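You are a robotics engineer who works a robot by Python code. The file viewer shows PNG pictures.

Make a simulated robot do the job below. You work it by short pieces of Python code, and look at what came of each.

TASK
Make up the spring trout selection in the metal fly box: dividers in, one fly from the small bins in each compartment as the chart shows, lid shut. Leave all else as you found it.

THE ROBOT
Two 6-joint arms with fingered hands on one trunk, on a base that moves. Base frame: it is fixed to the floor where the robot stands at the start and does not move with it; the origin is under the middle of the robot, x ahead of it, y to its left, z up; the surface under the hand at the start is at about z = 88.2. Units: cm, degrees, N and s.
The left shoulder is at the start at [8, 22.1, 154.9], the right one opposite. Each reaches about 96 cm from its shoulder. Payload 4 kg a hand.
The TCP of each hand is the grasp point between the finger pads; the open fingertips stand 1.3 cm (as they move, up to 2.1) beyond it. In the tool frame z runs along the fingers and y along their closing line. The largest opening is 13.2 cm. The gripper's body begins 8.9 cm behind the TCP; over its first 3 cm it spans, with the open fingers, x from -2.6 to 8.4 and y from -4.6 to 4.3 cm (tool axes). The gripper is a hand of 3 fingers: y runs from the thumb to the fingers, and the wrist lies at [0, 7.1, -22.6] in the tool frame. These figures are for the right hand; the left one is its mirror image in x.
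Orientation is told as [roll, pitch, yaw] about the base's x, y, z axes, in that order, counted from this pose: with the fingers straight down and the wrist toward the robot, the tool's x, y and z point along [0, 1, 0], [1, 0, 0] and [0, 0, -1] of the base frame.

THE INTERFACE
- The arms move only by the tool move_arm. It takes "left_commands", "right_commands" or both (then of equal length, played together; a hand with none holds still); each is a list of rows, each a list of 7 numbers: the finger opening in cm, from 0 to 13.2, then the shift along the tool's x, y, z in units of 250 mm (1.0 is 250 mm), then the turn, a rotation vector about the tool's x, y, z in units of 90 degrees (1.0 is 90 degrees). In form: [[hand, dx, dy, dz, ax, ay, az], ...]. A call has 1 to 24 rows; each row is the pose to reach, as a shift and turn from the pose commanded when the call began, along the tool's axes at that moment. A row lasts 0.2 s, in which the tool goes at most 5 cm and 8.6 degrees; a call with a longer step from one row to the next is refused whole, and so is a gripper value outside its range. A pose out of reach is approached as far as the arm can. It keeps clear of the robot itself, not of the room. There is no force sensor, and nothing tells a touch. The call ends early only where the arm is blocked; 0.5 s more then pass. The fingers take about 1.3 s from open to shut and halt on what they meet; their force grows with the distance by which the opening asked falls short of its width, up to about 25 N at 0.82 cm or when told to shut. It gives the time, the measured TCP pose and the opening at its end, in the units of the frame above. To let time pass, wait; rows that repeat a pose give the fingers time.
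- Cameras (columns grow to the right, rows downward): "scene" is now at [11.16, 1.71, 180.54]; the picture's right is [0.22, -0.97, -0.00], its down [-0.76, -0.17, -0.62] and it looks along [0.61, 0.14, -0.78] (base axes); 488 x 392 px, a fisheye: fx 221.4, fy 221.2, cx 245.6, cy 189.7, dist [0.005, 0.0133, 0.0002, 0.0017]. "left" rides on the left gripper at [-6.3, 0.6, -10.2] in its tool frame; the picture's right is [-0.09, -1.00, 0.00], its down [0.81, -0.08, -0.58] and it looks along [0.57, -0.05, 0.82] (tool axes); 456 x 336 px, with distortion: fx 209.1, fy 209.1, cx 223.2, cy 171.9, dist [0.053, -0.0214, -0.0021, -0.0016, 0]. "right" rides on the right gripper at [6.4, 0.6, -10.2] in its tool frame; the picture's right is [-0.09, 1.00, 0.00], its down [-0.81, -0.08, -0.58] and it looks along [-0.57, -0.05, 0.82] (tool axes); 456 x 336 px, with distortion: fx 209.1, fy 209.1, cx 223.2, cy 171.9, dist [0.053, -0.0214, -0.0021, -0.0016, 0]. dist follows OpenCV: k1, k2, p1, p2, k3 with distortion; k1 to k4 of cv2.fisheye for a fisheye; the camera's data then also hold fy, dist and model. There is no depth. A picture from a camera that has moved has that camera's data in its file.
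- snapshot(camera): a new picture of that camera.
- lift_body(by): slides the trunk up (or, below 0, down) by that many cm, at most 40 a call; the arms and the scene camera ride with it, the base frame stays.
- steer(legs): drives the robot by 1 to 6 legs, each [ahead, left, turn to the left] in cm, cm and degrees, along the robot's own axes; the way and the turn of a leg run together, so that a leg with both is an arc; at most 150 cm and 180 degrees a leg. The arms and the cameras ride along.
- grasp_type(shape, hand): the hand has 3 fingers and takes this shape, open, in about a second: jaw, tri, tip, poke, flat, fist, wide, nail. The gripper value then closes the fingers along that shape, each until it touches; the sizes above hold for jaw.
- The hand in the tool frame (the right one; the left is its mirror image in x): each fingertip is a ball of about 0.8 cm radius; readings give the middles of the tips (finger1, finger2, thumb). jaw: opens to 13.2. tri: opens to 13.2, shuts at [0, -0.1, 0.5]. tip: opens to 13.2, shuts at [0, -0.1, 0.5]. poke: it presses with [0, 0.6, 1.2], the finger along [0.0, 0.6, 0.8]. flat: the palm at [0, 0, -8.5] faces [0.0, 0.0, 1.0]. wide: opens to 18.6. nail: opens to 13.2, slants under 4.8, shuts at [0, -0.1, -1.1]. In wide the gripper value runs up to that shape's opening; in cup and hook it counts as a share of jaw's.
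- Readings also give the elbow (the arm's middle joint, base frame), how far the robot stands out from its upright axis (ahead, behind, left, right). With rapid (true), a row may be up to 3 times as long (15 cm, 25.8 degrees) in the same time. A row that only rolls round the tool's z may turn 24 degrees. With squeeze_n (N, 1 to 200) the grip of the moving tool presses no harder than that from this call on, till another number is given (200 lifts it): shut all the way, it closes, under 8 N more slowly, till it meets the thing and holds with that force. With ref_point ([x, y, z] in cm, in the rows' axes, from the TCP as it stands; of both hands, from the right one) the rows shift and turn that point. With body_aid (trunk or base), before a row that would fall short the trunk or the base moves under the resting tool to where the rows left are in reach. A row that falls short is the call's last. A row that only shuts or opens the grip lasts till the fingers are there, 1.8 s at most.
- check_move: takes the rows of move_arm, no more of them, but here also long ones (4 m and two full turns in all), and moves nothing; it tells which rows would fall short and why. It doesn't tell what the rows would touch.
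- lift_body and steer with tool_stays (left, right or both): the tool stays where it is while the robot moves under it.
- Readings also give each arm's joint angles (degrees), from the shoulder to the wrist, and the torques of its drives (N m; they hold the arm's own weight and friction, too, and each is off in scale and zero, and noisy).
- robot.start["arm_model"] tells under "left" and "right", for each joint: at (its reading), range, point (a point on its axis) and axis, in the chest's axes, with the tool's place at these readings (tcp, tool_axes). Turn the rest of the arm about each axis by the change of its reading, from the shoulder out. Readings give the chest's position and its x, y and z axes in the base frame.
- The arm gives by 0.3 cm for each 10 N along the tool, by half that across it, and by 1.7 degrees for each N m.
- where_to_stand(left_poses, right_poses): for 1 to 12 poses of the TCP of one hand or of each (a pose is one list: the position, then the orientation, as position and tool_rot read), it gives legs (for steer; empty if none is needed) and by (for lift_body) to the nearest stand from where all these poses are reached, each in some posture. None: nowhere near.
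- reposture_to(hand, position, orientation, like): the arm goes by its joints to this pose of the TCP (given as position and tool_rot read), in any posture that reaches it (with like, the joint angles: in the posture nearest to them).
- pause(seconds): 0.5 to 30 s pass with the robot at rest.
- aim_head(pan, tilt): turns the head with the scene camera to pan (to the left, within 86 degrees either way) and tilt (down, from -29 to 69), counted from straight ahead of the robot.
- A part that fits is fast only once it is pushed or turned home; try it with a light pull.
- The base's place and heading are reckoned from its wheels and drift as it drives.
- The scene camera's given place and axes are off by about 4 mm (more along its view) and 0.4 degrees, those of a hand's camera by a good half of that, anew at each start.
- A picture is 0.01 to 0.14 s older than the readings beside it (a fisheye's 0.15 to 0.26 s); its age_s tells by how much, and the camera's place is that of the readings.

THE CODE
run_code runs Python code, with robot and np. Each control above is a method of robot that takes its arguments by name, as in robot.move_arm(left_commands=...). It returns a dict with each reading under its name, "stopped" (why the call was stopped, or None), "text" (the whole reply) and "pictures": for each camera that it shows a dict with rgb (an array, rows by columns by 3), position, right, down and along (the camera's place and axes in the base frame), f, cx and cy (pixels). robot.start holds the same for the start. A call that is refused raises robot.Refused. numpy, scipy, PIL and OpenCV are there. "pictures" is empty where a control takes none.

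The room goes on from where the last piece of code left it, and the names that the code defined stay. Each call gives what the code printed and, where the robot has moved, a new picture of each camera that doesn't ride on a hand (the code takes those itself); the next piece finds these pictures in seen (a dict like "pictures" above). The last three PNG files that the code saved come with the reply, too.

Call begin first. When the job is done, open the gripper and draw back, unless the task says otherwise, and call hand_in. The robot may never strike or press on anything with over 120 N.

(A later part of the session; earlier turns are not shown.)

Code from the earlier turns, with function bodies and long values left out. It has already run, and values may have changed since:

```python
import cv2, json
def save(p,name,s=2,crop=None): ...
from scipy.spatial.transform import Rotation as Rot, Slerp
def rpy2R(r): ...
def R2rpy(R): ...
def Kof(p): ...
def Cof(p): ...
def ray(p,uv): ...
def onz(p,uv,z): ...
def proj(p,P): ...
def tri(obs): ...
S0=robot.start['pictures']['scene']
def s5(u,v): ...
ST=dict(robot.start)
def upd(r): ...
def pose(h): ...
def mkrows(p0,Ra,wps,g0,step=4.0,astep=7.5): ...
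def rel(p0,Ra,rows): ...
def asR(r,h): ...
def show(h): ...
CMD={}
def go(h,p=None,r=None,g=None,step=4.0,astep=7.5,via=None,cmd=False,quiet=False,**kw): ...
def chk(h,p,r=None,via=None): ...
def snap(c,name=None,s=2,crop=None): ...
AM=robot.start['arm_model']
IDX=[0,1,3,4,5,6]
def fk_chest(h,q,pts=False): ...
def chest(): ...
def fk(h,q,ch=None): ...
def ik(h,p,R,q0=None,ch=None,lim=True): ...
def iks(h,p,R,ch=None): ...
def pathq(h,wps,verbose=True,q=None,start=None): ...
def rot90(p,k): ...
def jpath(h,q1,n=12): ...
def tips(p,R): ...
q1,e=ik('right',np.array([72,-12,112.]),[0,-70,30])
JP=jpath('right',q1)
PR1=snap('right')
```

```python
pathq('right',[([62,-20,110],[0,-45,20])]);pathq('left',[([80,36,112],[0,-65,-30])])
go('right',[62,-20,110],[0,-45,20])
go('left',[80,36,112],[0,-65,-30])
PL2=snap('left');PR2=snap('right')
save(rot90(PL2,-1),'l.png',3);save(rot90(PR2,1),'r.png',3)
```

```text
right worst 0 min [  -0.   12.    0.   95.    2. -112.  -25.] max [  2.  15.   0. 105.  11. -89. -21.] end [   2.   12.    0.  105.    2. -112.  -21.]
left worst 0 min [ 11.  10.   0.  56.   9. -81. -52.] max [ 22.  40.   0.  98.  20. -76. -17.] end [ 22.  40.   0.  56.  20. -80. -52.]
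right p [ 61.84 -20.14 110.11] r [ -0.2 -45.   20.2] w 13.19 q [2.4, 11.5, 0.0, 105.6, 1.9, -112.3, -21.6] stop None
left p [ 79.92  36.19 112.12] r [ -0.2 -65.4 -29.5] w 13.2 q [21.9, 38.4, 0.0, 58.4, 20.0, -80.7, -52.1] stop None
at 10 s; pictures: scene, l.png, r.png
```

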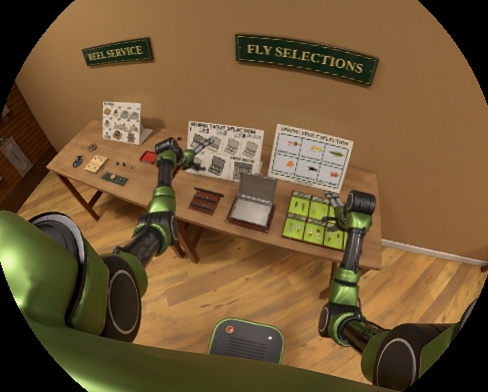

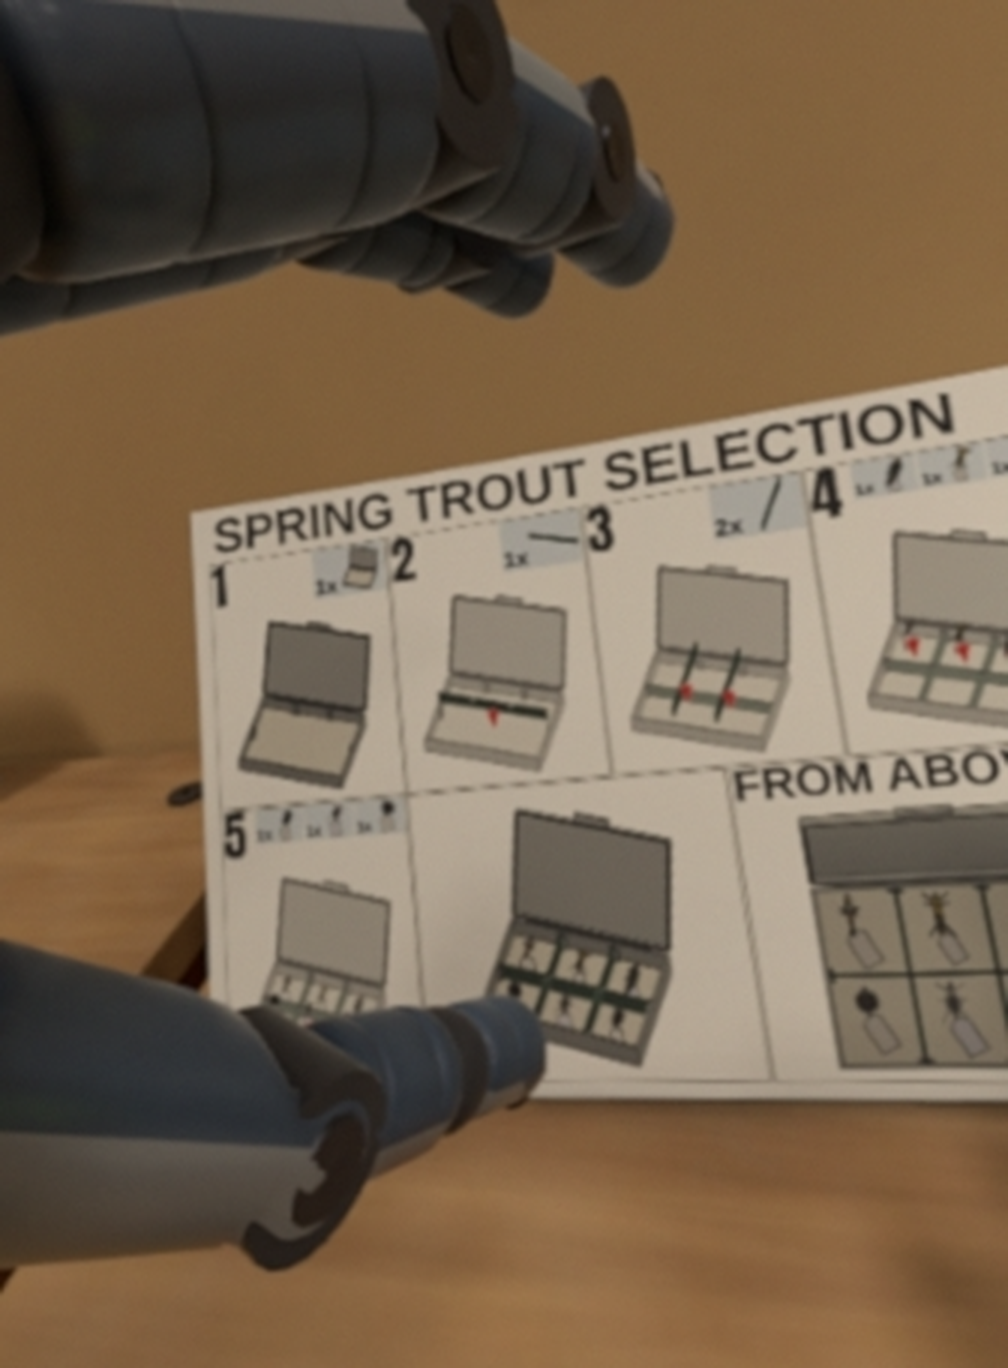

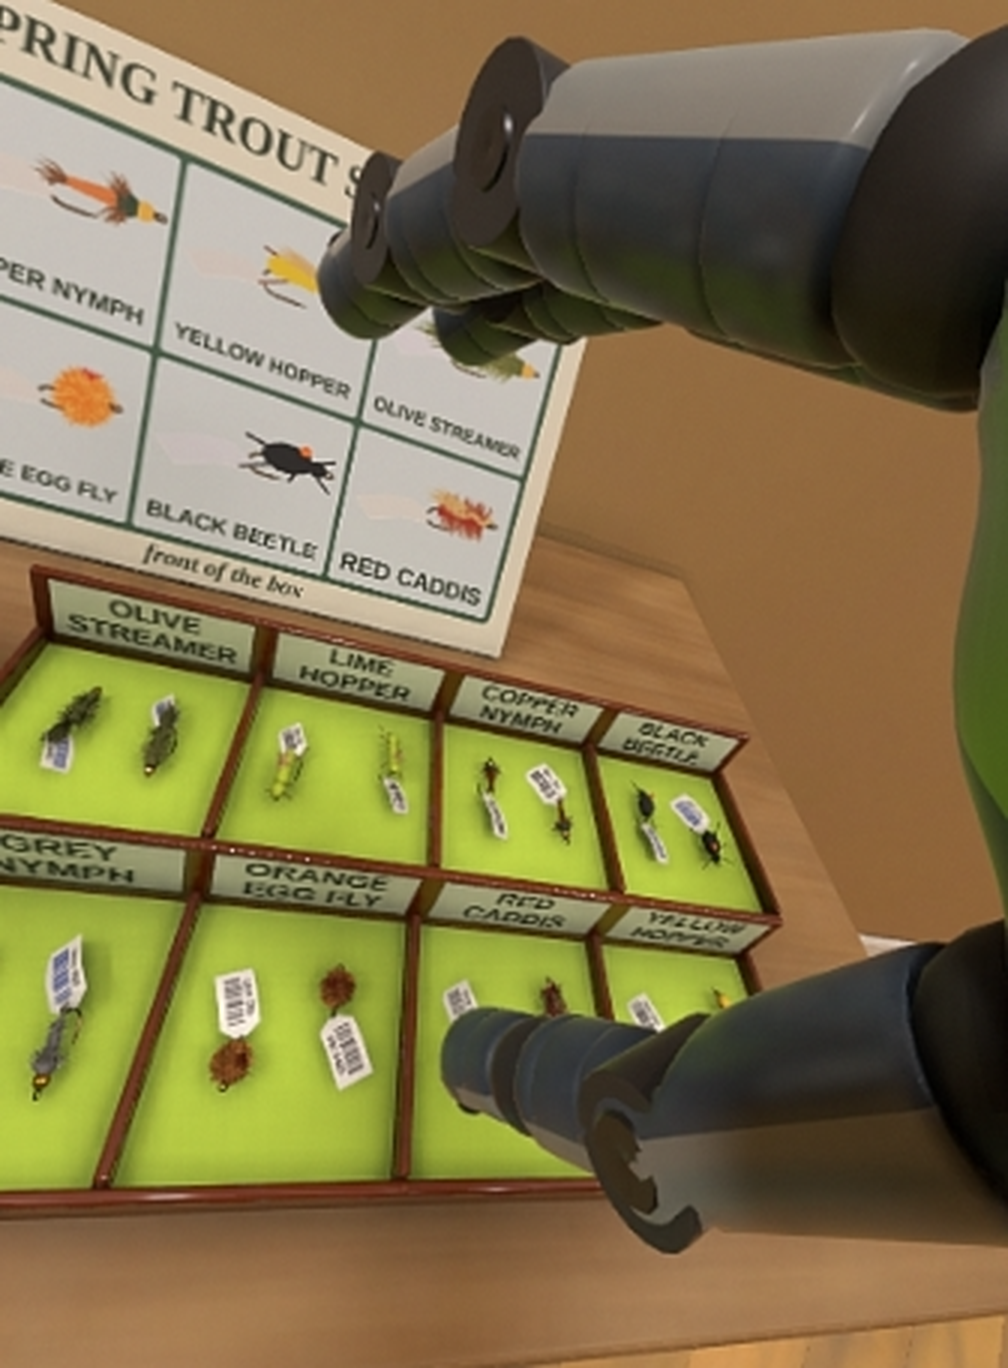

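```python
pathq('left',[([82,31,114],[0,-55,-45])])
go('left',[82,31,114],[0,-55,-45])
PL3=snap('left');save(rot90(PL3,-1),'l.png',3)
pathq('left',[([70,38,112],[0,-55,-35]),([58,38,102],[0,-55,-35])])
```

```text
left worst 0 min [ 17.  43.   0.  38.  13. -84. -62.] max [ 20.  53.   0.  52.  18. -82. -55.] end [ 17.  53.   0.  38.  13. -84. -62.]
left p [ 81.93  30.73 113.98] r [ -0.2 -54.8 -45. ] w 13.2 q [16.6, 51.9, 0.0, 41.6, 13.2, -86.4, -61.9] stop None
left worst 0 min [ 18.  11.   0.  52.  13. -99. -66.] max [ 32.  45.   0.  88.  14. -91. -58.] end [ 32.  11.   0.  88.  14. -93. -66.]
at 12 s; pictures: scene, l.png
```

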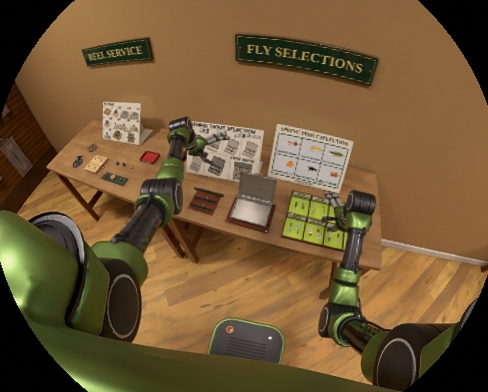

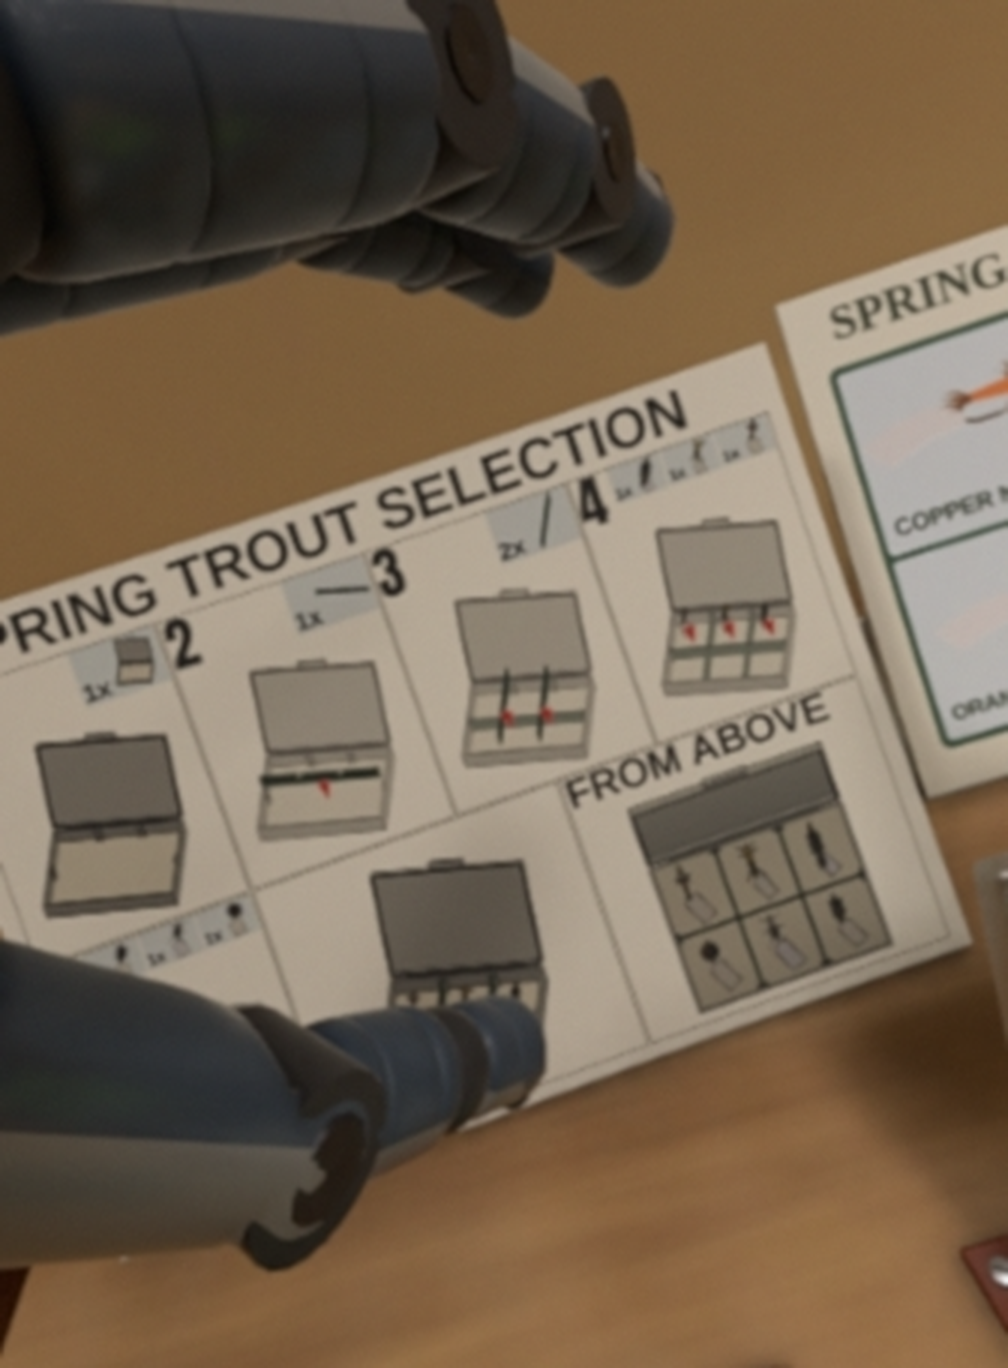

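```python
go('left',[58,38,102],[0,-55,-35],via=[([70,38,112],[0,-55,-35])])
PL4=snap('left');save(rot90(PL4,-1),'l.png',3)
```

```text
left p [ 58.06  38.03 101.87] r [ -0.2 -55.1 -35.1] w 13.2 q [32.6, 10.7, 0.0, 88.9, 14.1, -93.6, -66.2] stop None
at 15 s; pictures: scene, l.png
```

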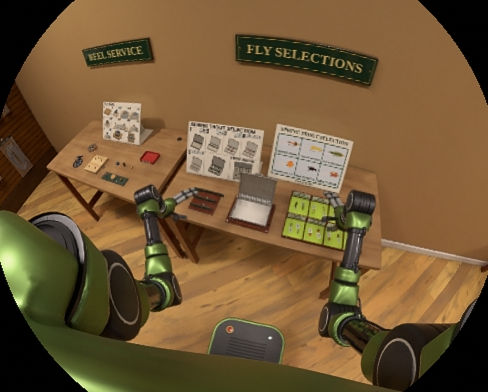

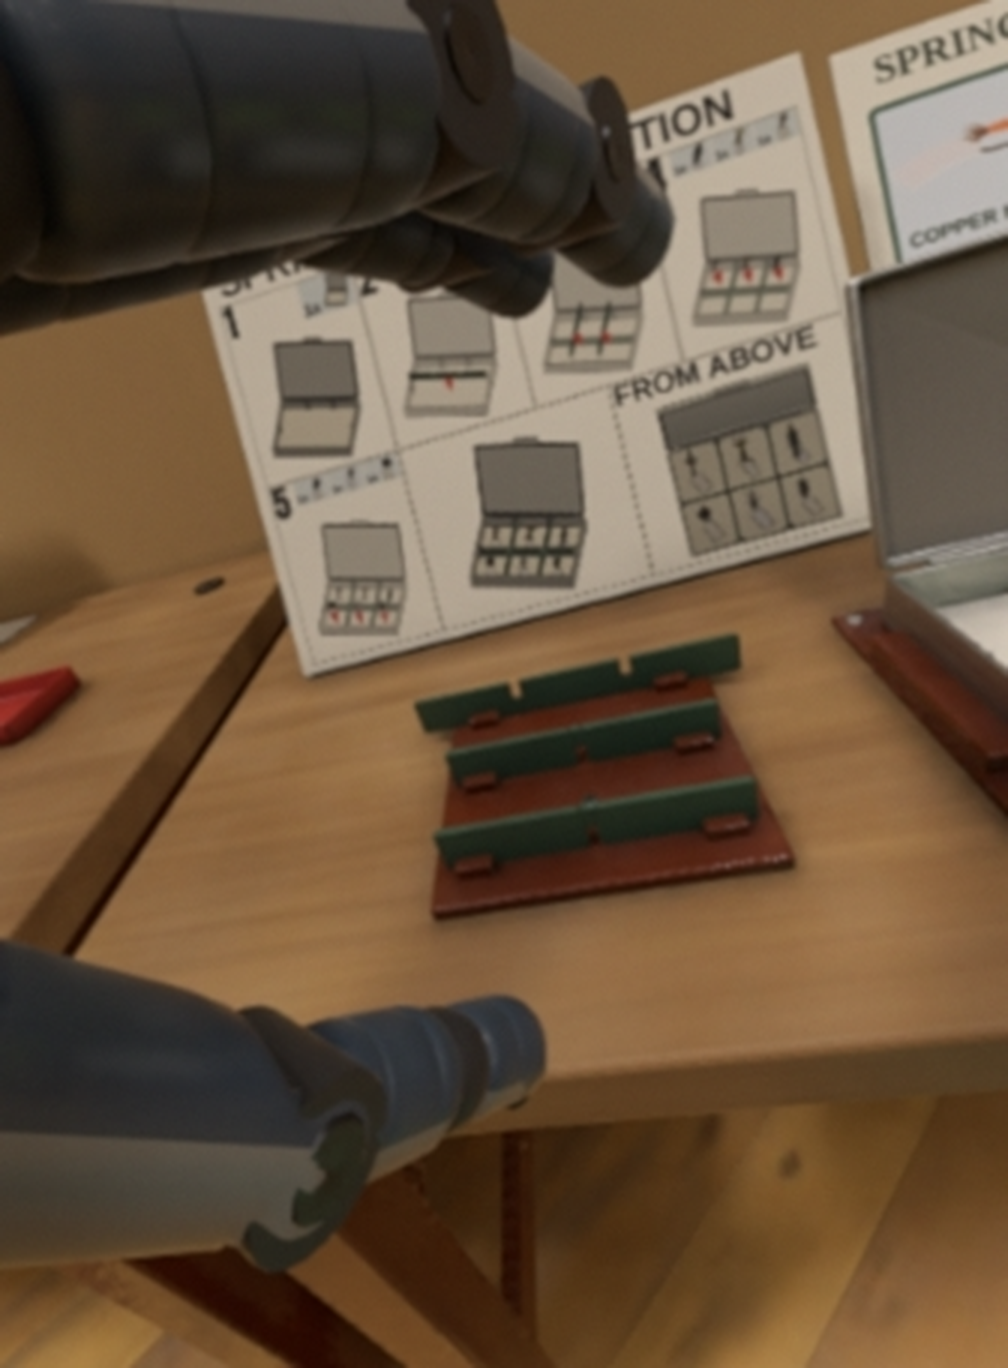

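```python
for n,uv in dict(rack1=(475,305),rack2=(445,440),rack3=(598,523)).items(): pass
def margin(h,q):
    rg=np.array(AM[h]['range'])[IDX];x=np.array(q)[IDX];return np.minimum(x-rg[:,0],rg[:,1]-x).min()
c,C=chest()
keys=[([76,36,90],176),([67,36,90],176),([67,36,101],176),([70,12,90],176),([70,12,101],176),([70,15,90],86),([70,15,100],86),([65,6,100],86),([73,18,90],86),([66,-20,89],86),([66,-20,99],86),([64,-42,89],86),([64,-42,99],86),([80,-11,89],86),([78,-44,89],86),([78,-44,99],86)]
for dx,dy,dz in ((10,10,0),(15,10,0),(15,15,0),(10,15,-5),(15,20,0),(15,10,3),(10,20,-5),(5,20,-8)):
    o=[]
    for p,y in keys:
        q,e=ik('right',np.array(p,float),[0,0,y],[0,30,0,60,-30,-70,-140 if y>100 else -70],ch=(c+[dx,dy,dz],C))
        o.append(int(margin('right',q)) if e<0.1 else -1)
    print(dx,dy,dz,o)
```

```text
10 10 0 [-1, -1, 25, 36, 27, -1, 9, 0, -1, 30, 16, 48, 34, -1, -1, -1]
15 10 0 [-1, -1, 45, 37, 28, -1, 0, -1, -1, 27, 14, 47, 33, -1, -1, 40]
15 15 0 [-1, 28, 44, 30, 23, 17, 0, -1, -1, 31, 18, 51, 37, -1, -1, 24]
10 15 -5 [-1, 28, 42, 25, 18, 16, -1, -1, -1, 26, 14, 46, 32, -1, -1, -1]
15 20 0 [-1, 47, 42, 23, 16, 15, 0, 0, 22, 36, 23, 45, 42, 10, -1, -1]
15 10 3 [-1, -1, 37, 41, 30, -1, 5, -1, -1, 31, 18, 51, 37, -1, -1, 29]
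10 20 -5 [-1, 48, 39, 18, 13, 14, -1, -1, -1, 31, 18, 44, 37, -1, -1, -1]
5 20 -8 [-1, 38, 36, 16, 11, 19, 2, -1, -1, 29, 17, 31, 36, -1, -1, -1]
at 15 s; pictures: none, as the robot has not moved
```

```python
kd=[([76,36,90],176),([76,36,100],176),([67,36,90],176),([67,36,101],176),([70,12,90],176),([70,12,101],176),([70,15,90],86),([70,15,99],86),([70,9,90],86),([70,9,99],86)]
kf=[([65,6,90],86),([65,6,98],86),([73,18,90],86),([73,18,98],86),([66,-20,89],86),([66,-20,99],86),([64,-42,89],86),([64,-42,99],86),([80,-11,89],86),([80,-11,99],86),([78,-44,89],86),([78,-44,99],86)]
for keys,ys in((kd,(20,26,32,38)),(kf,(0,7,14,21))):
  res=[]
  for dx in (5,10,15,20):
    for dy in ys:
      for dz in (3,-2,-7,-12):
        o=[]
        for p,y in keys:
            q,e=ik('right',np.array(p,float),[0,0,y],[0,30,0,60,-30,-70,-140 if y>100 else -70],ch=(c+[dx,dy,dz],C))
            o.append(int(margin('right',q)) if e<0.1 else -int(np.ceil(e)))
        res.append((min(o),dx,dy,dz,o))
  for r in sorted(res,key=lambda r:-r[0])[:6]: print(r)
```

```text
(3, 20, 26, 3, [42, 40, 55, 42, 16, 11, 16, 3, 20, 7])
(1, 15, 26, -2, [41, 35, 46, 36, 12, 7, 13, 1, 16, 4])
(0, 15, 32, 3, [38, 32, 45, 34, 2, 0, 24, 10, 27, 14])
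(0, 20, 32, 3, [44, 33, 48, 37, 3, 0, 20, 7, 24, 12])
(0, 20, 32, -2, [38, 29, 42, 33, 2, 0, 12, 1, 17, 5])
(-1, 5, 26, -12, [23, 29, 35, 27, 6, 4, 10, -1, 12, 1])
(-2, 20, 14, 3, [11, 0, -1, 5, 34, 21, 54, 40, 35, 19, -2, 44])
(-2, 20, 21, -2, [8, -1, 9, -1, 34, 21, 53, 39, 31, 17, -2, 40])
(-3, 15, 7, -2, [6, -2, -3, 10, 22, 9, 41, 27, 19, 14, -1, 36])
(-3, 15, 14, -2, [8, -2, -1, 4, 28, 15, 47, 33, 29, 17, -3, 36])
(-3, 15, 21, -7, [4, -2, 7, -2, 27, 15, 47, 33, 29, 15, -3, 26])
(-3, 20, 7, 3, [9, -1, -3, 12, 27, 14, 48, 34, 29, 15, 10, 39])
at 15 s; pictures: none, as the robot has not moved
```

```python
q1,e=ik('right',np.array([50,-6,112.]),[0,0,176],[0,30,0,60,-30,-70,-140]);print(q1,e)
JP=jpath('right',q1,20)
for p,R in JP[::2]: print(p,R2rpy(R),tips(p,R))
print(chk('right',JP[-1][0],JP[-1][1],via=JP[:-1]))
pathq('left',[([50,38,110],[0,-55,-35])])
pathq('left',[([48,38,108],[0,-60,-35])])
print(onz(S0,[(245,320),(215,330),(280,333)],30))
```

```text
[ -25.09    7.18    0.    117.4   -18.18  -88.47 -156.39] 0.0
[ 62.01 -18.27 110.33] [ -3.41 -45.74  30.04] [array([ 58.25, -20.52, 104.12]), array([ 67.32, -15.28, 114.72])]
[ 61.3  -14.78 110.89] [-10.16 -45.81  50.06] [array([ 58.65, -18.28, 104.69]), array([ 65.37, -10.27, 115.31])]
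[ 60.06 -11.7  111.24] [-16.58 -43.62  69.69] [array([ 58.77, -16.16, 105.23]), array([ 62.57,  -5.99, 115.44])]
[ 58.46  -9.13 111.37] [-21.32 -39.41  87.81] [array([ 58.7 , -14.23, 105.75]), array([ 59.18,  -2.67, 115.14])]
[ 56.67  -7.18 111.33] [-23.75 -33.72 104.04] [array([ 58.5 , -12.52, 106.25]), array([ 55.52,  -0.44, 114.44])]
[ 54.86  -5.86 111.16] [-23.82 -27.12 118.63] [array([ 58.25, -11.05, 106.77]), array([ 51.91,   0.65, 113.48])]
[ 53.23  -5.16 110.97] [-21.72 -20.19 132.04] [array([ 58.01,  -9.8 , 107.34]), array([ 48.65,   0.63, 112.39])]
[ 51.91  -4.99 110.86] [-17.65 -13.41 144.78] [array([ 57.86,  -8.75, 108.01]), array([ 46.02,  -0.36, 111.37])]
[ 51.    -5.25 110.94] [-11.79  -7.24 157.25] [array([ 57.82,  -7.84, 108.83]), array([ 44.19,  -2.1 , 110.61])]
[ 50.58  -5.77 111.32] [ -4.28  -2.14 169.71] [array([ 57.93,  -7.02, 109.85]), array([ 43.27,  -4.35, 110.31])]
every row is in reach
right fingertips at the last pose, as now bent (base frame): [[42.9, -6.7, 111.3], [43.1, -4.3, 111.3], [57.8, -6.6, 111.4]]
left worst 0 min [  34.    4.    0.   96.   14. -110.  -68.] max [ 38.   8.   0. 111.  15. -99. -66.] end [  38.    4.    0.  111.   15. -110.  -68.]
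left worst 0 min [  35.   -1.    0.   96.   16. -104.  -72.] max [ 43.   7.   0. 110.  20. -97. -68.] end [  43.   -1.    0.  110.   20. -104.  -72.]
[[ 23.71   5.1   30.  ]
 [ 12.38  22.1   30.  ]
 [ 19.48 -18.66  30.  ]]
at 15 s; pictures: scene
```

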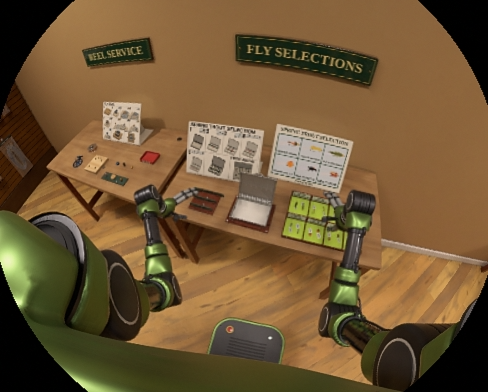

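```python
go('right',JP[-1][0],JP[-1][1],via=JP[:-1])
go('left',[48,38,108],[0,-60,-35])
r=upd(robot.lift_body(by=2));print(r['stopped'],r['chest position'])
r=upd(robot.steer(legs=[[0,26,0],[18,0,0]]));print(r['stopped'],r['robot x, y, heading'],r['chest position'],r['chest axes'])
CMD.clear();show('left');show('right')
r=upd(robot.aim_head(pan=0,tilt=60))
PR=snap('right','r.png')
```

```text
right p [ 50.39  -6.07 111.67] r [ -0.2   0.1 175.7] w 13.19 q [-25.1, 7.0, 0.0, 117.5, -18.3, -88.3, -156.1] stop None
left p [ 47.96  37.83 107.9 ] r [  0.7 -60.1 -35.7] w 13.2 q [43.0, -1.3, 0.0, 111.4, 20.2, -104.3, -72.0] stop None
None [0.3, 0.08, 156.62]
None [17.69, 24.88, 0.2] [17.87, 24.97, 156.56] [[1.0, 0.0024, -0.0008], [-0.0024, 1.0, -0.0007], [0.0008, 0.0007, 1.0]]
left p [ 65.43  62.89 110.05] r [  0.8 -60.1 -35.5] w 13.2 q [43.0, -1.3, 0.0, 111.8, 20.3, -104.8, -71.9] stop None
right p [ 67.95  19.03 113.86] r [ -0.1   0.1 175.9] w 13.19 q [-25.1, 7.3, 0.0, 117.8, -18.3, -88.8, -156.2] stop None
at 32 s; pictures: scene, r.png
```

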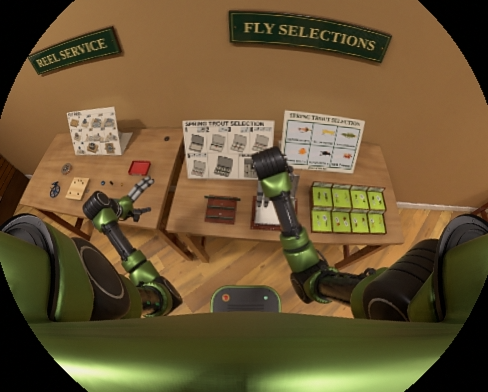

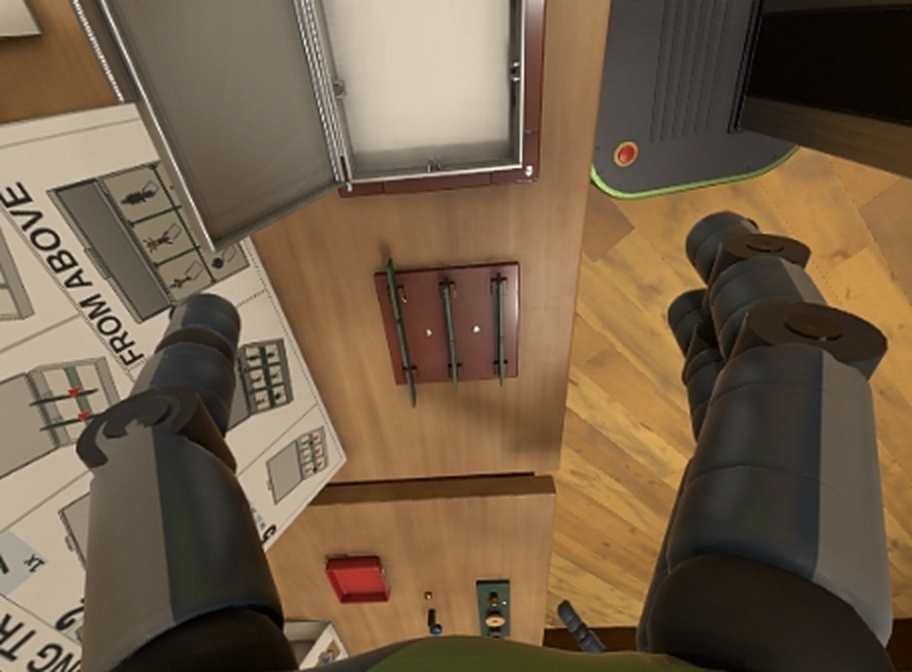

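```python
DS=[]
def shot(h='right',name=None,s=2,crop=None):
    r=robot.snapshot(camera=h); p=dict(r['pictures'][h]); p['tp'],p['tR']=pose(h); p['q']=np.array(ST[h+'_joint angles']); p['hand']=h; p['w']=ST[h+'_grip_width'];p['chest']=np.array(ST['chest position'])
    DS.append(p)
    if name: save(p,name,s,crop)
    return p
print(pathq('right',[([69,24,98],[0,0,176])]))
go('right',[69,24,104],[0,0,176],g=6)
shot(name='a.png')
go('right',[69.5,24,95.5],[0,0,176],g=6)
p=shot(name='b.png',s=3)
print(p['position'],p['tR'].T@(p['position']-p['tp']))
```

```text
right worst 0 min [ -31.    6.    0.   91.  -24.  -84. -154.] max [ -26.    7.    0.  113.  -19.  -65. -141.] end [ -31.    7.    0.   91.  -24.  -65. -141.]
(0, array([[ -26.12,    6.64,    0.  ,  112.62,  -18.93,  -83.77, -153.63],
       [ -27.27,    5.87,    0.  ,  107.91,  -19.88,  -78.94, -150.83],
       [ -28.38,    5.59,    0.  ,  102.75,  -20.97,  -74.2 , -147.9 ],
       [ -29.46,    5.81,    0.  ,   97.08,  -22.23,  -69.52, -144.81],
       [ -30.51,    6.53,    0.  ,   90.86,  -23.72,  -64.86, -141.48]]))
right p [ 68.94  24.06 103.8 ] r [  0.    0.  175.9] w 6.65 q [-30.9, 6.7, 0.0, 100.7, -22.6, -74.2, -145.1] stop None
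right p [69.53 24.11 95.5 ] r [ -0.1   0.  175.9] w 5.97 q [-30.3, 6.7, 0.0, 87.0, -24.5, -61.3, -139.7] stop None
[ 68.65  17.68 105.91] [  6.46   0.42 -10.42]
at 35 s; pictures: scene, a.png, b.png
```

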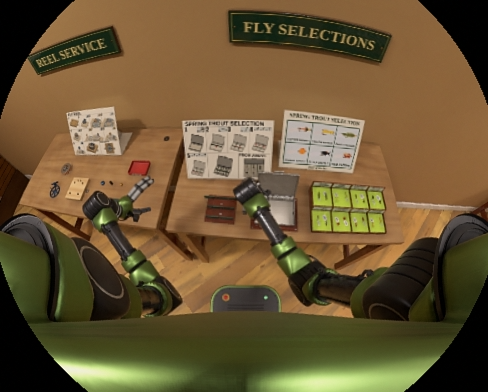

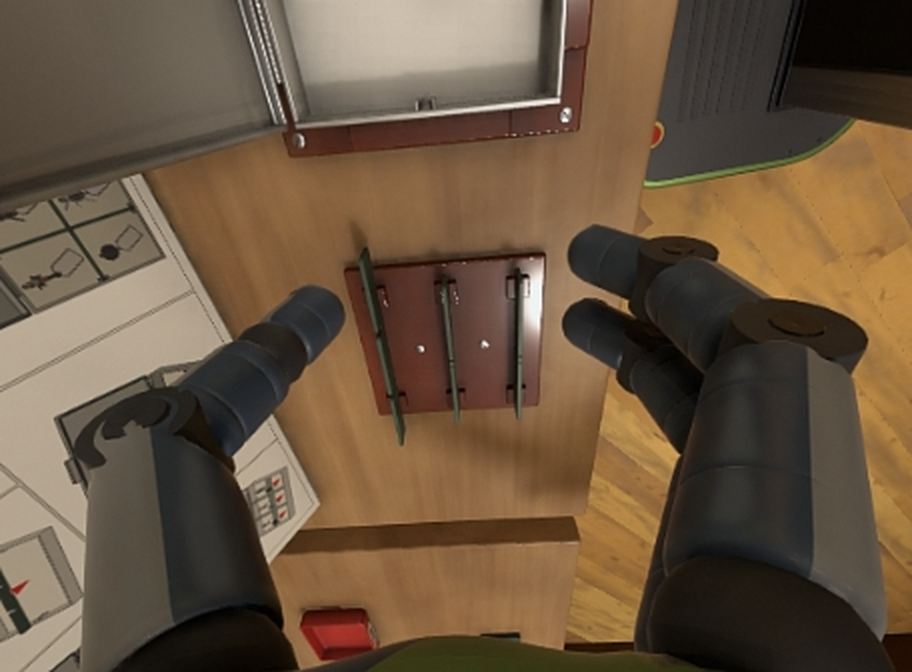

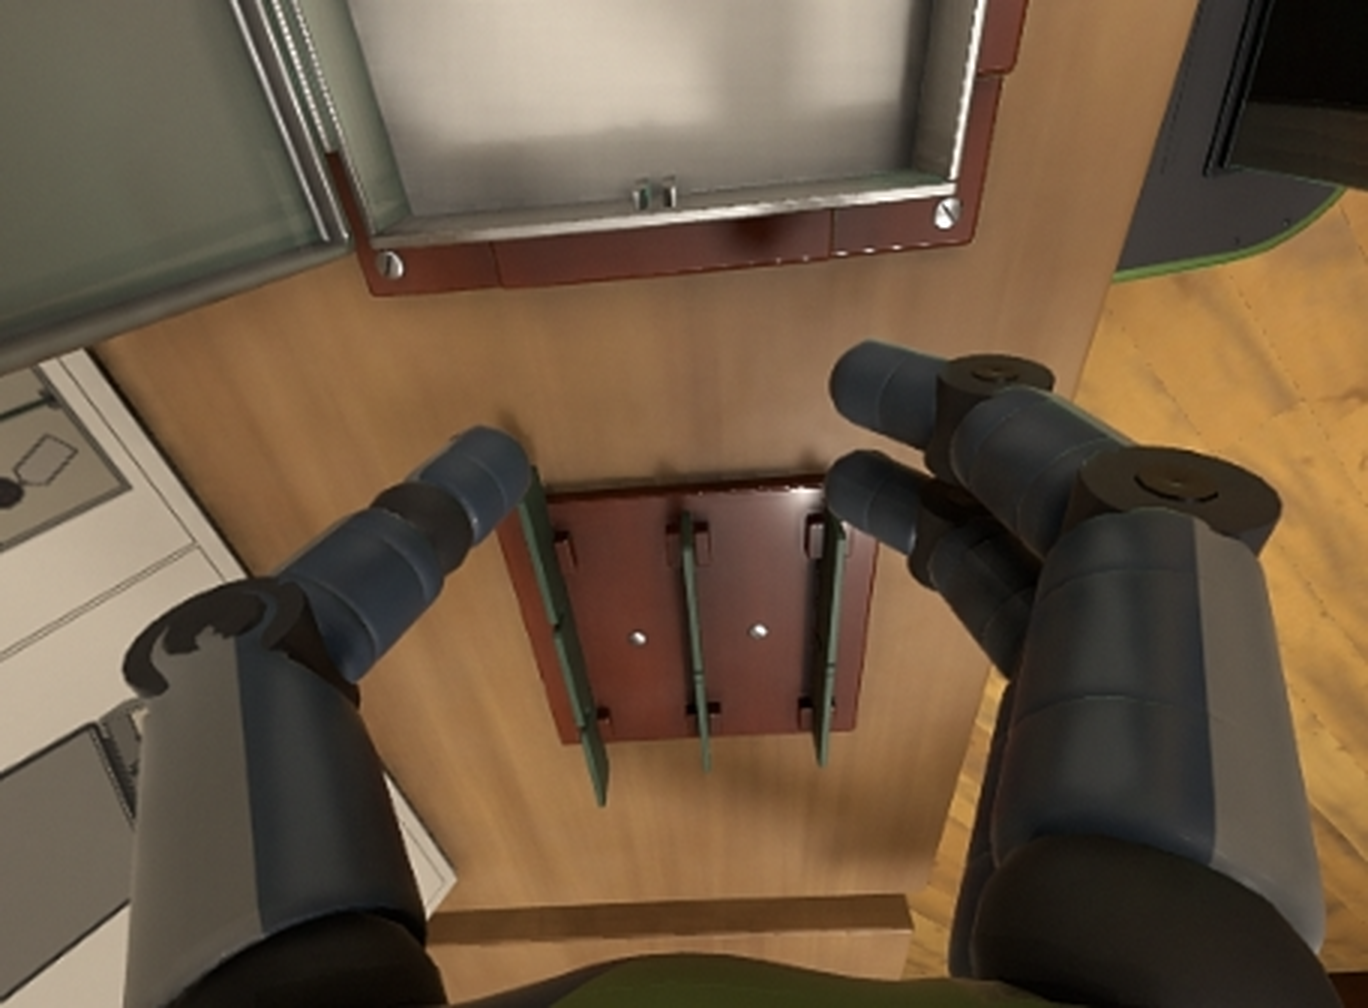

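```python
views=[([69.5,17,95.5],[0,0,176]),([69.5,11,95.5],[0,0,176]),([68,9,102],[0,0,172]),([66,14,97],[0,0,150]),([67,16,97],[0,0,120]),([68,15,96],[0,0,88]),([68,9,96],[0,0,88]),([63,9,96],[0,0,88]),([63,15,96],[0,0,100]),([68,28,96],[0,0,125]),([68,36,96],[0,0,150]),([72,36,96],[0,0,178]),([67,30,96],[0,0,190]),([70,28,100],[0,0,215]),([70,30,100],[-20,0,180]),([68,30,100],[15,-15,176])]
st=pose('right');q=None
for p,r in views:
    w,Q=pathq('right',[(p,r)],q=q,start=st);q=Q[-1];st=(np.array(p,float),rpy2R(r))
```

```text
right worst 0 min [ -26.    2.    0.   89.  -22.  -60. -150.] max [ -21.    5.    0.   92.  -19.  -58. -144.] end [ -21.    2.    0.   92.  -19.  -58. -150.]
right worst 0 min [ -17.   -0.    0.   93.  -16.  -57. -159.] max [ -13.    1.    0.   95.  -13.  -56. -154.] end [ -13.   -0.    0.   95.  -13.  -56. -159.]
right worst 0 min [ -12.   -2.    0.  101.  -13.  -68. -160.] max [ -11.   -2.    0.  108.  -13.  -62. -160.] end [ -11.   -2.    0.  108.  -13.  -68. -160.]
right worst 0 min [ -23.   -2.    0.   98.  -32.  -73. -148.] max [ -15.   -1.    0.  105.  -21.  -68. -124.] end [ -23.   -1.    0.   98.  -32.  -73. -124.]
right worst 0 min [ -27.    0.    0.   89.  -40.  -92. -118.] max [-24.   7.   0.  97. -35. -77. -96.] end [-27.   7.   0.  89. -40. -92. -96.]
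right worst 0 min [ -26.    8.    0.   78.  -40. -108.  -91.] max [-24.  14.   0.  87. -37. -96. -71.] end [ -24.   14.    0.   78.  -37. -108.  -71.]
right worst 0 min [ -21.   10.    0.   81.  -39. -106.  -77.] max [ -17.   12.    0.   83.  -38. -105.  -74.] end [ -17.   10.    0.   83.  -39. -105.  -77.]
right worst 0 min [ -19.    3.    0.   88.  -39. -107.  -77.] max [ -18.    7.    0.   92.  -39. -106.  -77.] end [ -19.    3.    0.   92.  -39. -107.  -77.]
right worst 0 min [ -28.    3.    0.   90.  -39. -106.  -79.] max [ -23.    4.    0.   91.  -39. -105.  -78.] end [ -28.    4.    0.   90.  -39. -105.  -79.]
right worst 0 min [ -39.    7.    0.   72.  -40. -102.  -87.] max [-31.  18.   0.  86. -39. -93. -81.] end [-39.  18.   0.  72. -40. -93. -87.]
right worst 0 min [ -45.   19.    0.   66.  -40.  -89. -100.] max [-40.  22.   0.  71. -39. -79. -90.] end [ -45.   22.    0.   66.  -39.  -79. -100.]
right worst 0 min [ -44.   22.    0.   66.  -38.  -74. -129.] max [ -40.   22.    0.   66.  -30.  -60. -107.] end [ -40.   22.    0.   66.  -30.  -60. -129.]
right worst 0 min [ -39.    8.    0.   77.  -25.  -60. -148.] max [ -37.   15.    0.   86.  -20.  -59. -139.] end [ -37.    8.    0.   86.  -20.  -59. -148.]
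right worst 3.63 min [ -35.    8.    0.   88.  -14.  -59. -172.] max [ -32.    9.    0.   91.   -6.  -58. -158.] end [ -33.    9.    0.   91.   -8.  -59. -172.]
right worst 2.01 min [ -31.    6.    0.   91.   -4.  -59. -172.] max [ -27.    9.    0.   92.    1.  -55. -144.] end [ -27.    6.    0.   92.   -4.  -55. -144.]
right worst 0 min [ -38.    9.    0.   70.  -26.  -83. -144.] max [ -29.   24.    0.   91.   -9.  -61. -143.] end [ -38.   24.    0.   70.  -26.  -83. -144.]
at 35 s; pictures: none, as the robot has not moved
```

```python
A,B=DS[0],DS[1]
def T2(a,b): return tri([(A,(a[0]/2-.25,a[1]/2-.25)),(B,(b[0]/3-.33,b[1]/3-.33))])
print('screw bl',T2((299,141),(390,265)))
print('screw fl',T2((566,115),(947,213)))
print('rack s1',T2((421,349),(637,638)),T2((485,344),(759,631)))
print('rim fl',T2((561,101),(955,191)),'rim bl',T2((291,127),(374,247)))
print('slot',T2((426,104),(655,192)))
print('lid top corner', onz(PR,(212/2,248/2),104), tri([(PR,(212/2,248/2)),(PL4,(278/3,336-852/3))]))
```

```text
screw bl (array([77.  , 20.92, 87.44]), [0.7, 0.9])
screw fl (array([61.74, 22.21, 86.9 ]), [0.3, 0.4])
rack s1 (array([73.16, 36.6 , 87.26]), [0.5, 0.6]) (array([68.09, 36.86, 87.43]), [0.3, 0.4])
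rim fl (array([62.63, 21.11, 89.73]), [0.3, 0.4]) rim bl (array([76.72, 20.16, 88.61]), [0.3, 0.5])
slot (array([69.54, 20.49, 85.68]), [0.0, 0.0])
lid top corner [[ 80.07  19.05 104.  ]] (array([ 80.99,  19.76, 103.18]), [4.9, 3.9])
at 35 s; pictures: none, as the robot has not moved
```

```python
views=[([69,17,95.5],[0,0,176]),([69,11,95.5],[0,0,176]),([68,9,102],[0,0,172]),([66,14,97],[0,0,150]),([67,16,97],[0,0,120]),([68,15,96],[0,0,88]),([68,9,96],[0,0,88]),([63,9,96],[0,0,88]),([63,15,96],[0,0,100]),([68,28,96],[0,0,125]),([68,36,96],[0,0,150]),([72,36,96],[0,0,178]),([67,30,96],[0,0,190]),([70,28,100],[0,0,203]),([70,30,100],[-20,0,180]),([68,30,100],[15,-15,176])]
for p,r in views:
    res=go('right',p,r,quiet=True)
    if res['stopped']: break
    upd(robot.pause(seconds=0.5))
    s=shot(); print(len(DS)-1,s['tp'],R2rpy(s['tR']),s['tR'].T@(s['position']-s['tp']),Rot.from_matrix(s['tR'].T@Cof(s)).as_rotvec(degrees=True),s['chest'])
def mont(ims,name,cols=3,s=1):
    ims=[i['rgb'] if isinstance(i,dict) else i for i in ims];h=max(i.shape[0] for i in ims);w=max(i.shape[1] for i in ims)
    rows=(len(ims)+cols-1)//cols;M=np.zeros((rows*h,cols*w,3),np.uint8)
    for k,i in enumerate(ims): M[k//cols*h:k//cols*h+i.shape[0],k%cols*w:k%cols*w+i.shape[1]]=i
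    save(M,name,s)
mont(DS[2:11],'a.png');mont(DS[11:],'b.png')
```

```text
2 [68.96 16.84 95.47] [  0.1   0.  176.4] [  6.26   0.41 -10.28] [-26.52 -29.06  92.09] [ 17.86  24.91 156.65]
3 [68.94 10.94 95.49] [  0.3  -0.1 175.9] [  6.17   0.39 -10.29] [-26.61 -29.18  92.09] [ 17.78  24.96 156.64]
4 [ 68.12   9.2  102.07] [ -0.3  -0.1 171.8] [  6.36   0.53 -10.17] [-26.43 -29.12  91.95] [ 17.78  24.98 156.64]
5 [66.08 13.52 97.12] [  0.2   0.3 150.1] [  6.11   0.63 -10.18] [-26.66 -29.11  91.97] [ 17.93  25.07 156.6 ]
6 [66.95 16.22 96.9 ] [  0.2  -0.2 120. ] [  6.13   0.56 -10.19] [-26.57 -29.23  91.98] [ 17.97  25.1  156.6 ]
7 [68.04 14.88 95.97] [-0.3 -0.2 88.1] [  6.31   0.72 -10.15] [-26.38 -29.19  91.94] [ 18.    25.03 156.63]
8 [68.03  9.1  95.81] [-0.4 -0.2 88.1] [  6.29   0.76 -10.37] [-26.34 -29.08  91.97] [ 18.07  24.97 156.48]
9 [62.95  9.14 96.21] [ 0.3  0.  87.6] [  6.19   0.75 -10.31] [-26.5  -29.05  92.07] [ 17.87  25.08 156.63]
10 [63.13 15.11 96.01] [  0.4   0.2 100. ] [  6.21   0.58 -10.41] [-26.53 -29.09  92.  ] [ 17.89  25.13 156.63]
11 [68.07 27.69 96.12] [ -0.4   0.1 125.2] [  6.19   0.7  -10.24] [-26.44 -29.05  92.08] [ 17.95  25.08 156.5 ]
12 [67.75 36.13 95.92] [  0.   -0.1 149.9] [  6.18   0.54 -10.5 ] [-26.5  -29.08  92.06] [ 17.93  25.09 156.5 ]
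13 [72.15 36.02 96.06] [  0.    0.1 178. ] [  6.17   0.52 -10.22] [-26.54 -29.07  92.08] [ 17.96  25.08 156.5 ]
14 [66.74 29.95 96.15] [   0.1    0.1 -169.9] [  6.32   0.4  -10.33] [-26.55 -28.93  92.06] [ 17.88  25.04 156.67]
15 [70.05 27.88 99.99] [  -0.2   -0.3 -157. ] [  6.3    0.55 -10.22] [-26.4  -29.15  91.96] [ 18.06  25.09 156.66]
16 [70.11 30.2  99.89] [-20.    0.2 180. ] [  6.39   0.33 -10.18] [-26.42 -29.07  92.13] [ 18.04  25.09 156.66]
17 [67.89 29.98 99.99] [ 15.2 -15.3 175.7] [  6.35   0.43 -10.33] [-26.46 -29.15  92.02] [ 17.99  25.14 156.5 ]
at 63 s; pictures: scene, a.png, b.png
```

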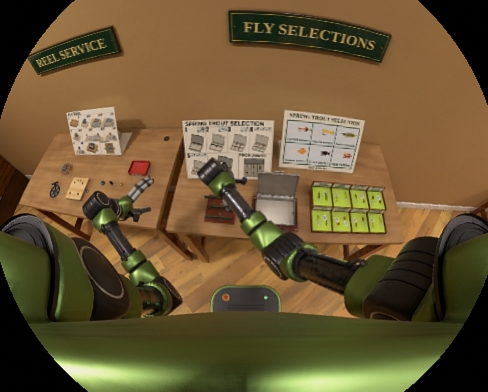

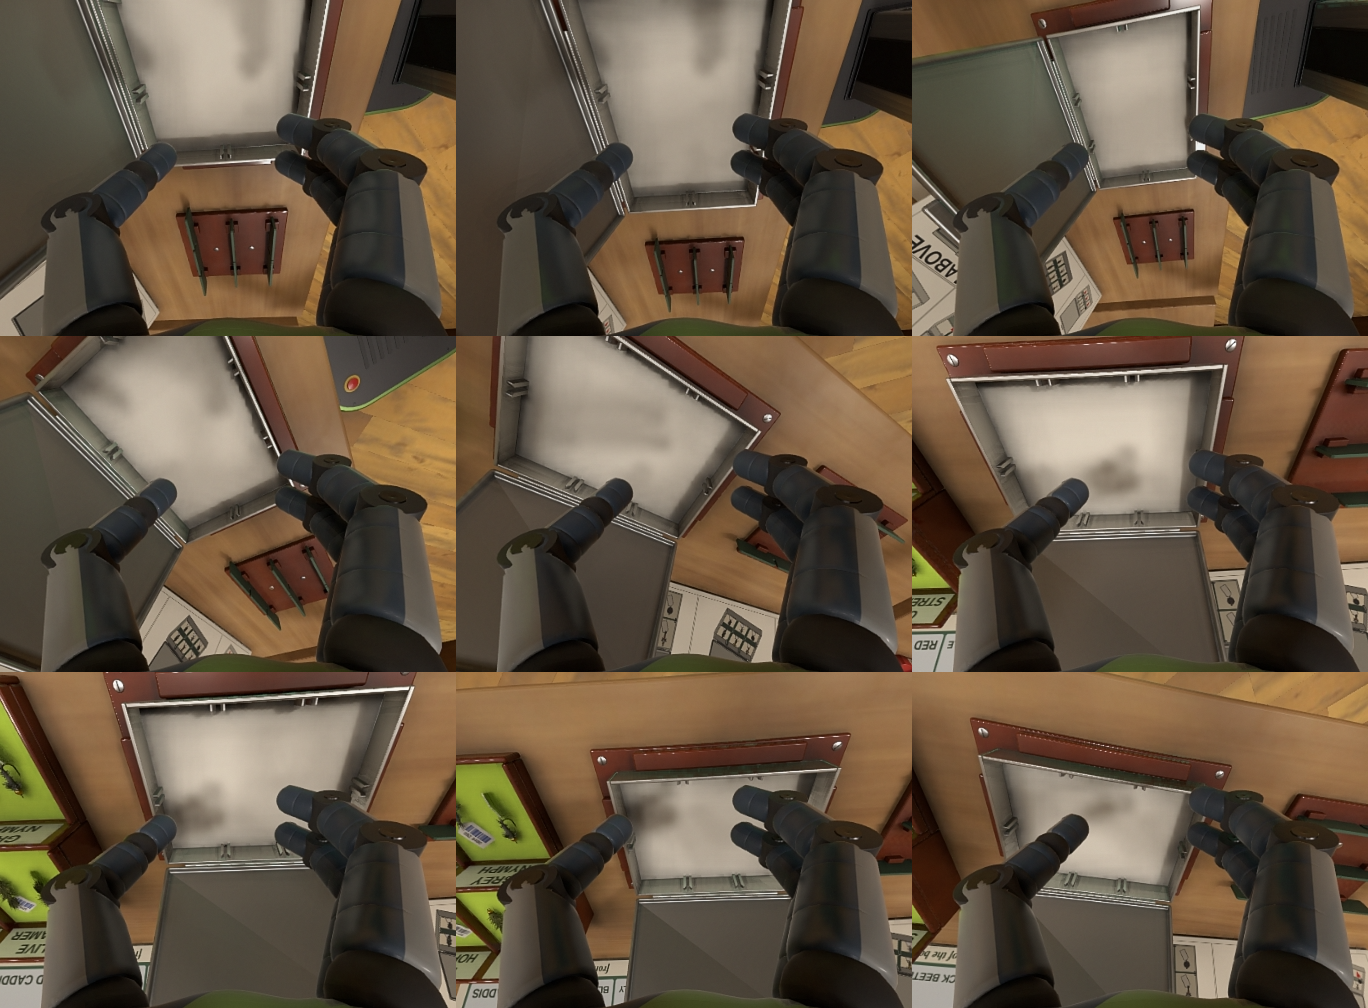

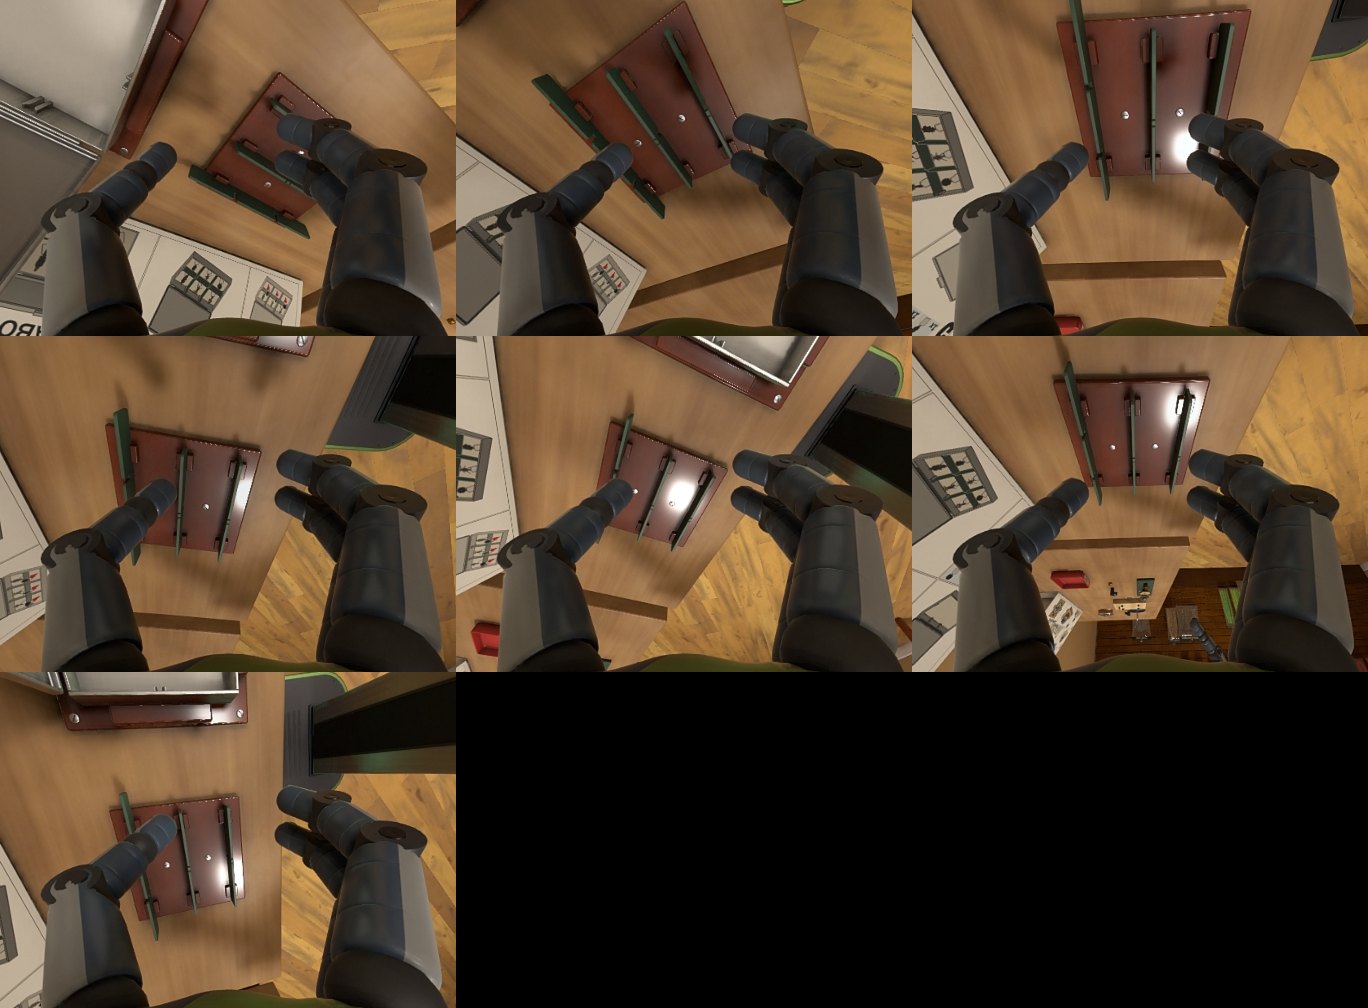

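```python
stack=np.array([d['rgb'] for d in DS[1:18]]).astype(float)
hm=np.zeros((336,456),np.uint8)
cv2.fillPoly(hm,[np.array([(35,336),(35,205),(90,180),(150,135),(182,145),(180,175),(125,235),(150,310),(262,310),(320,290),(322,222),(270,170),(272,110),(355,112),(432,155),(456,336)])],255)
sift=cv2.SIFT_create(contrastThreshold=0.015)
def feats(d):
    g=cv2.cvtColor(d['rgb'],cv2.COLOR_RGB2GRAY);g=cv2.resize(g,None,fx=2,fy=2,interpolation=cv2.INTER_CUBIC)
    m=cv2.resize(255-hm,None,fx=2,fy=2,interpolation=cv2.INTER_NEAREST)
    k,de=sift.detectAndCompute(g,m)
    uv=np.array([x.pt for x in k]);sz=np.array([x.size for x in k]);uv=(uv-0.25+0.5)/2-0.5
    ok=sz<14
    de=de[ok];de=np.sqrt(de/de.sum(1,keepdims=True))
    return uv[ok],de.astype(np.float32)
ids=list(range(1,18));F={i:feats(DS[i]) for i in ids};print([len(F[i][0]) for i in ids])
def tracks(ids,F):
    par={}
    def find(a):
        while par.setdefault(a,a)!=a: a=par[a]
        return a
    bf=cv2.BFMatcher()
    for i in ids:
        for j in ids:
            if j<=i: continue
            ms=bf.knnMatch(F[i][1],F[j][1],k=2)
            for m,n in ms:
                if m.distance<0.75*n.distance:
                    X,e=tri([(DS[i],F[i][0][m.queryIdx]),(DS[j],F[j][0][m.trainIdx])])
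                    if max(e)<2.5 and 84<X[2]<115 and np.linalg.norm(X-DS[i]['position'])<70:
                        par[find((i,m.queryIdx))]=find((j,m.trainIdx))
    T={}
    for a in list(par): T.setdefault(find(a),[]).append(a)
    out=[]
    for t in T.values():
        if len(set(a[0] for a in t))==len(t) and len(t)>=3:
            obs=[(a[0],F[a[0]][0][a[1]]) for a in t];X,e=tri([(DS[i],uv) for i,uv in obs])
            if max(e)<4: out.append((X,obs))
    return out
TR=tracks(ids,F);print(len(TR),sum(len(t[1]) for t in TR),{i:sum(any(o[0]==i for o in t[1]) for t in TR) for i in ids})
```

```text
[1019, 878, 794, 1363, 1025, 1244, 789, 1032, 934, 1093, 1287, 1076, 931, 1070, 1560, 1590, 926]
248 922 {1: 62, 2: 53, 3: 55, 4: 92, 5: 65, 6: 63, 7: 25, 8: 19, 9: 19, 10: 24, 11: 91, 12: 55, 13: 41, 14: 56, 15: 83, 16: 80, 17: 39}
at 63 s; pictures: none, as the robot has not moved
```

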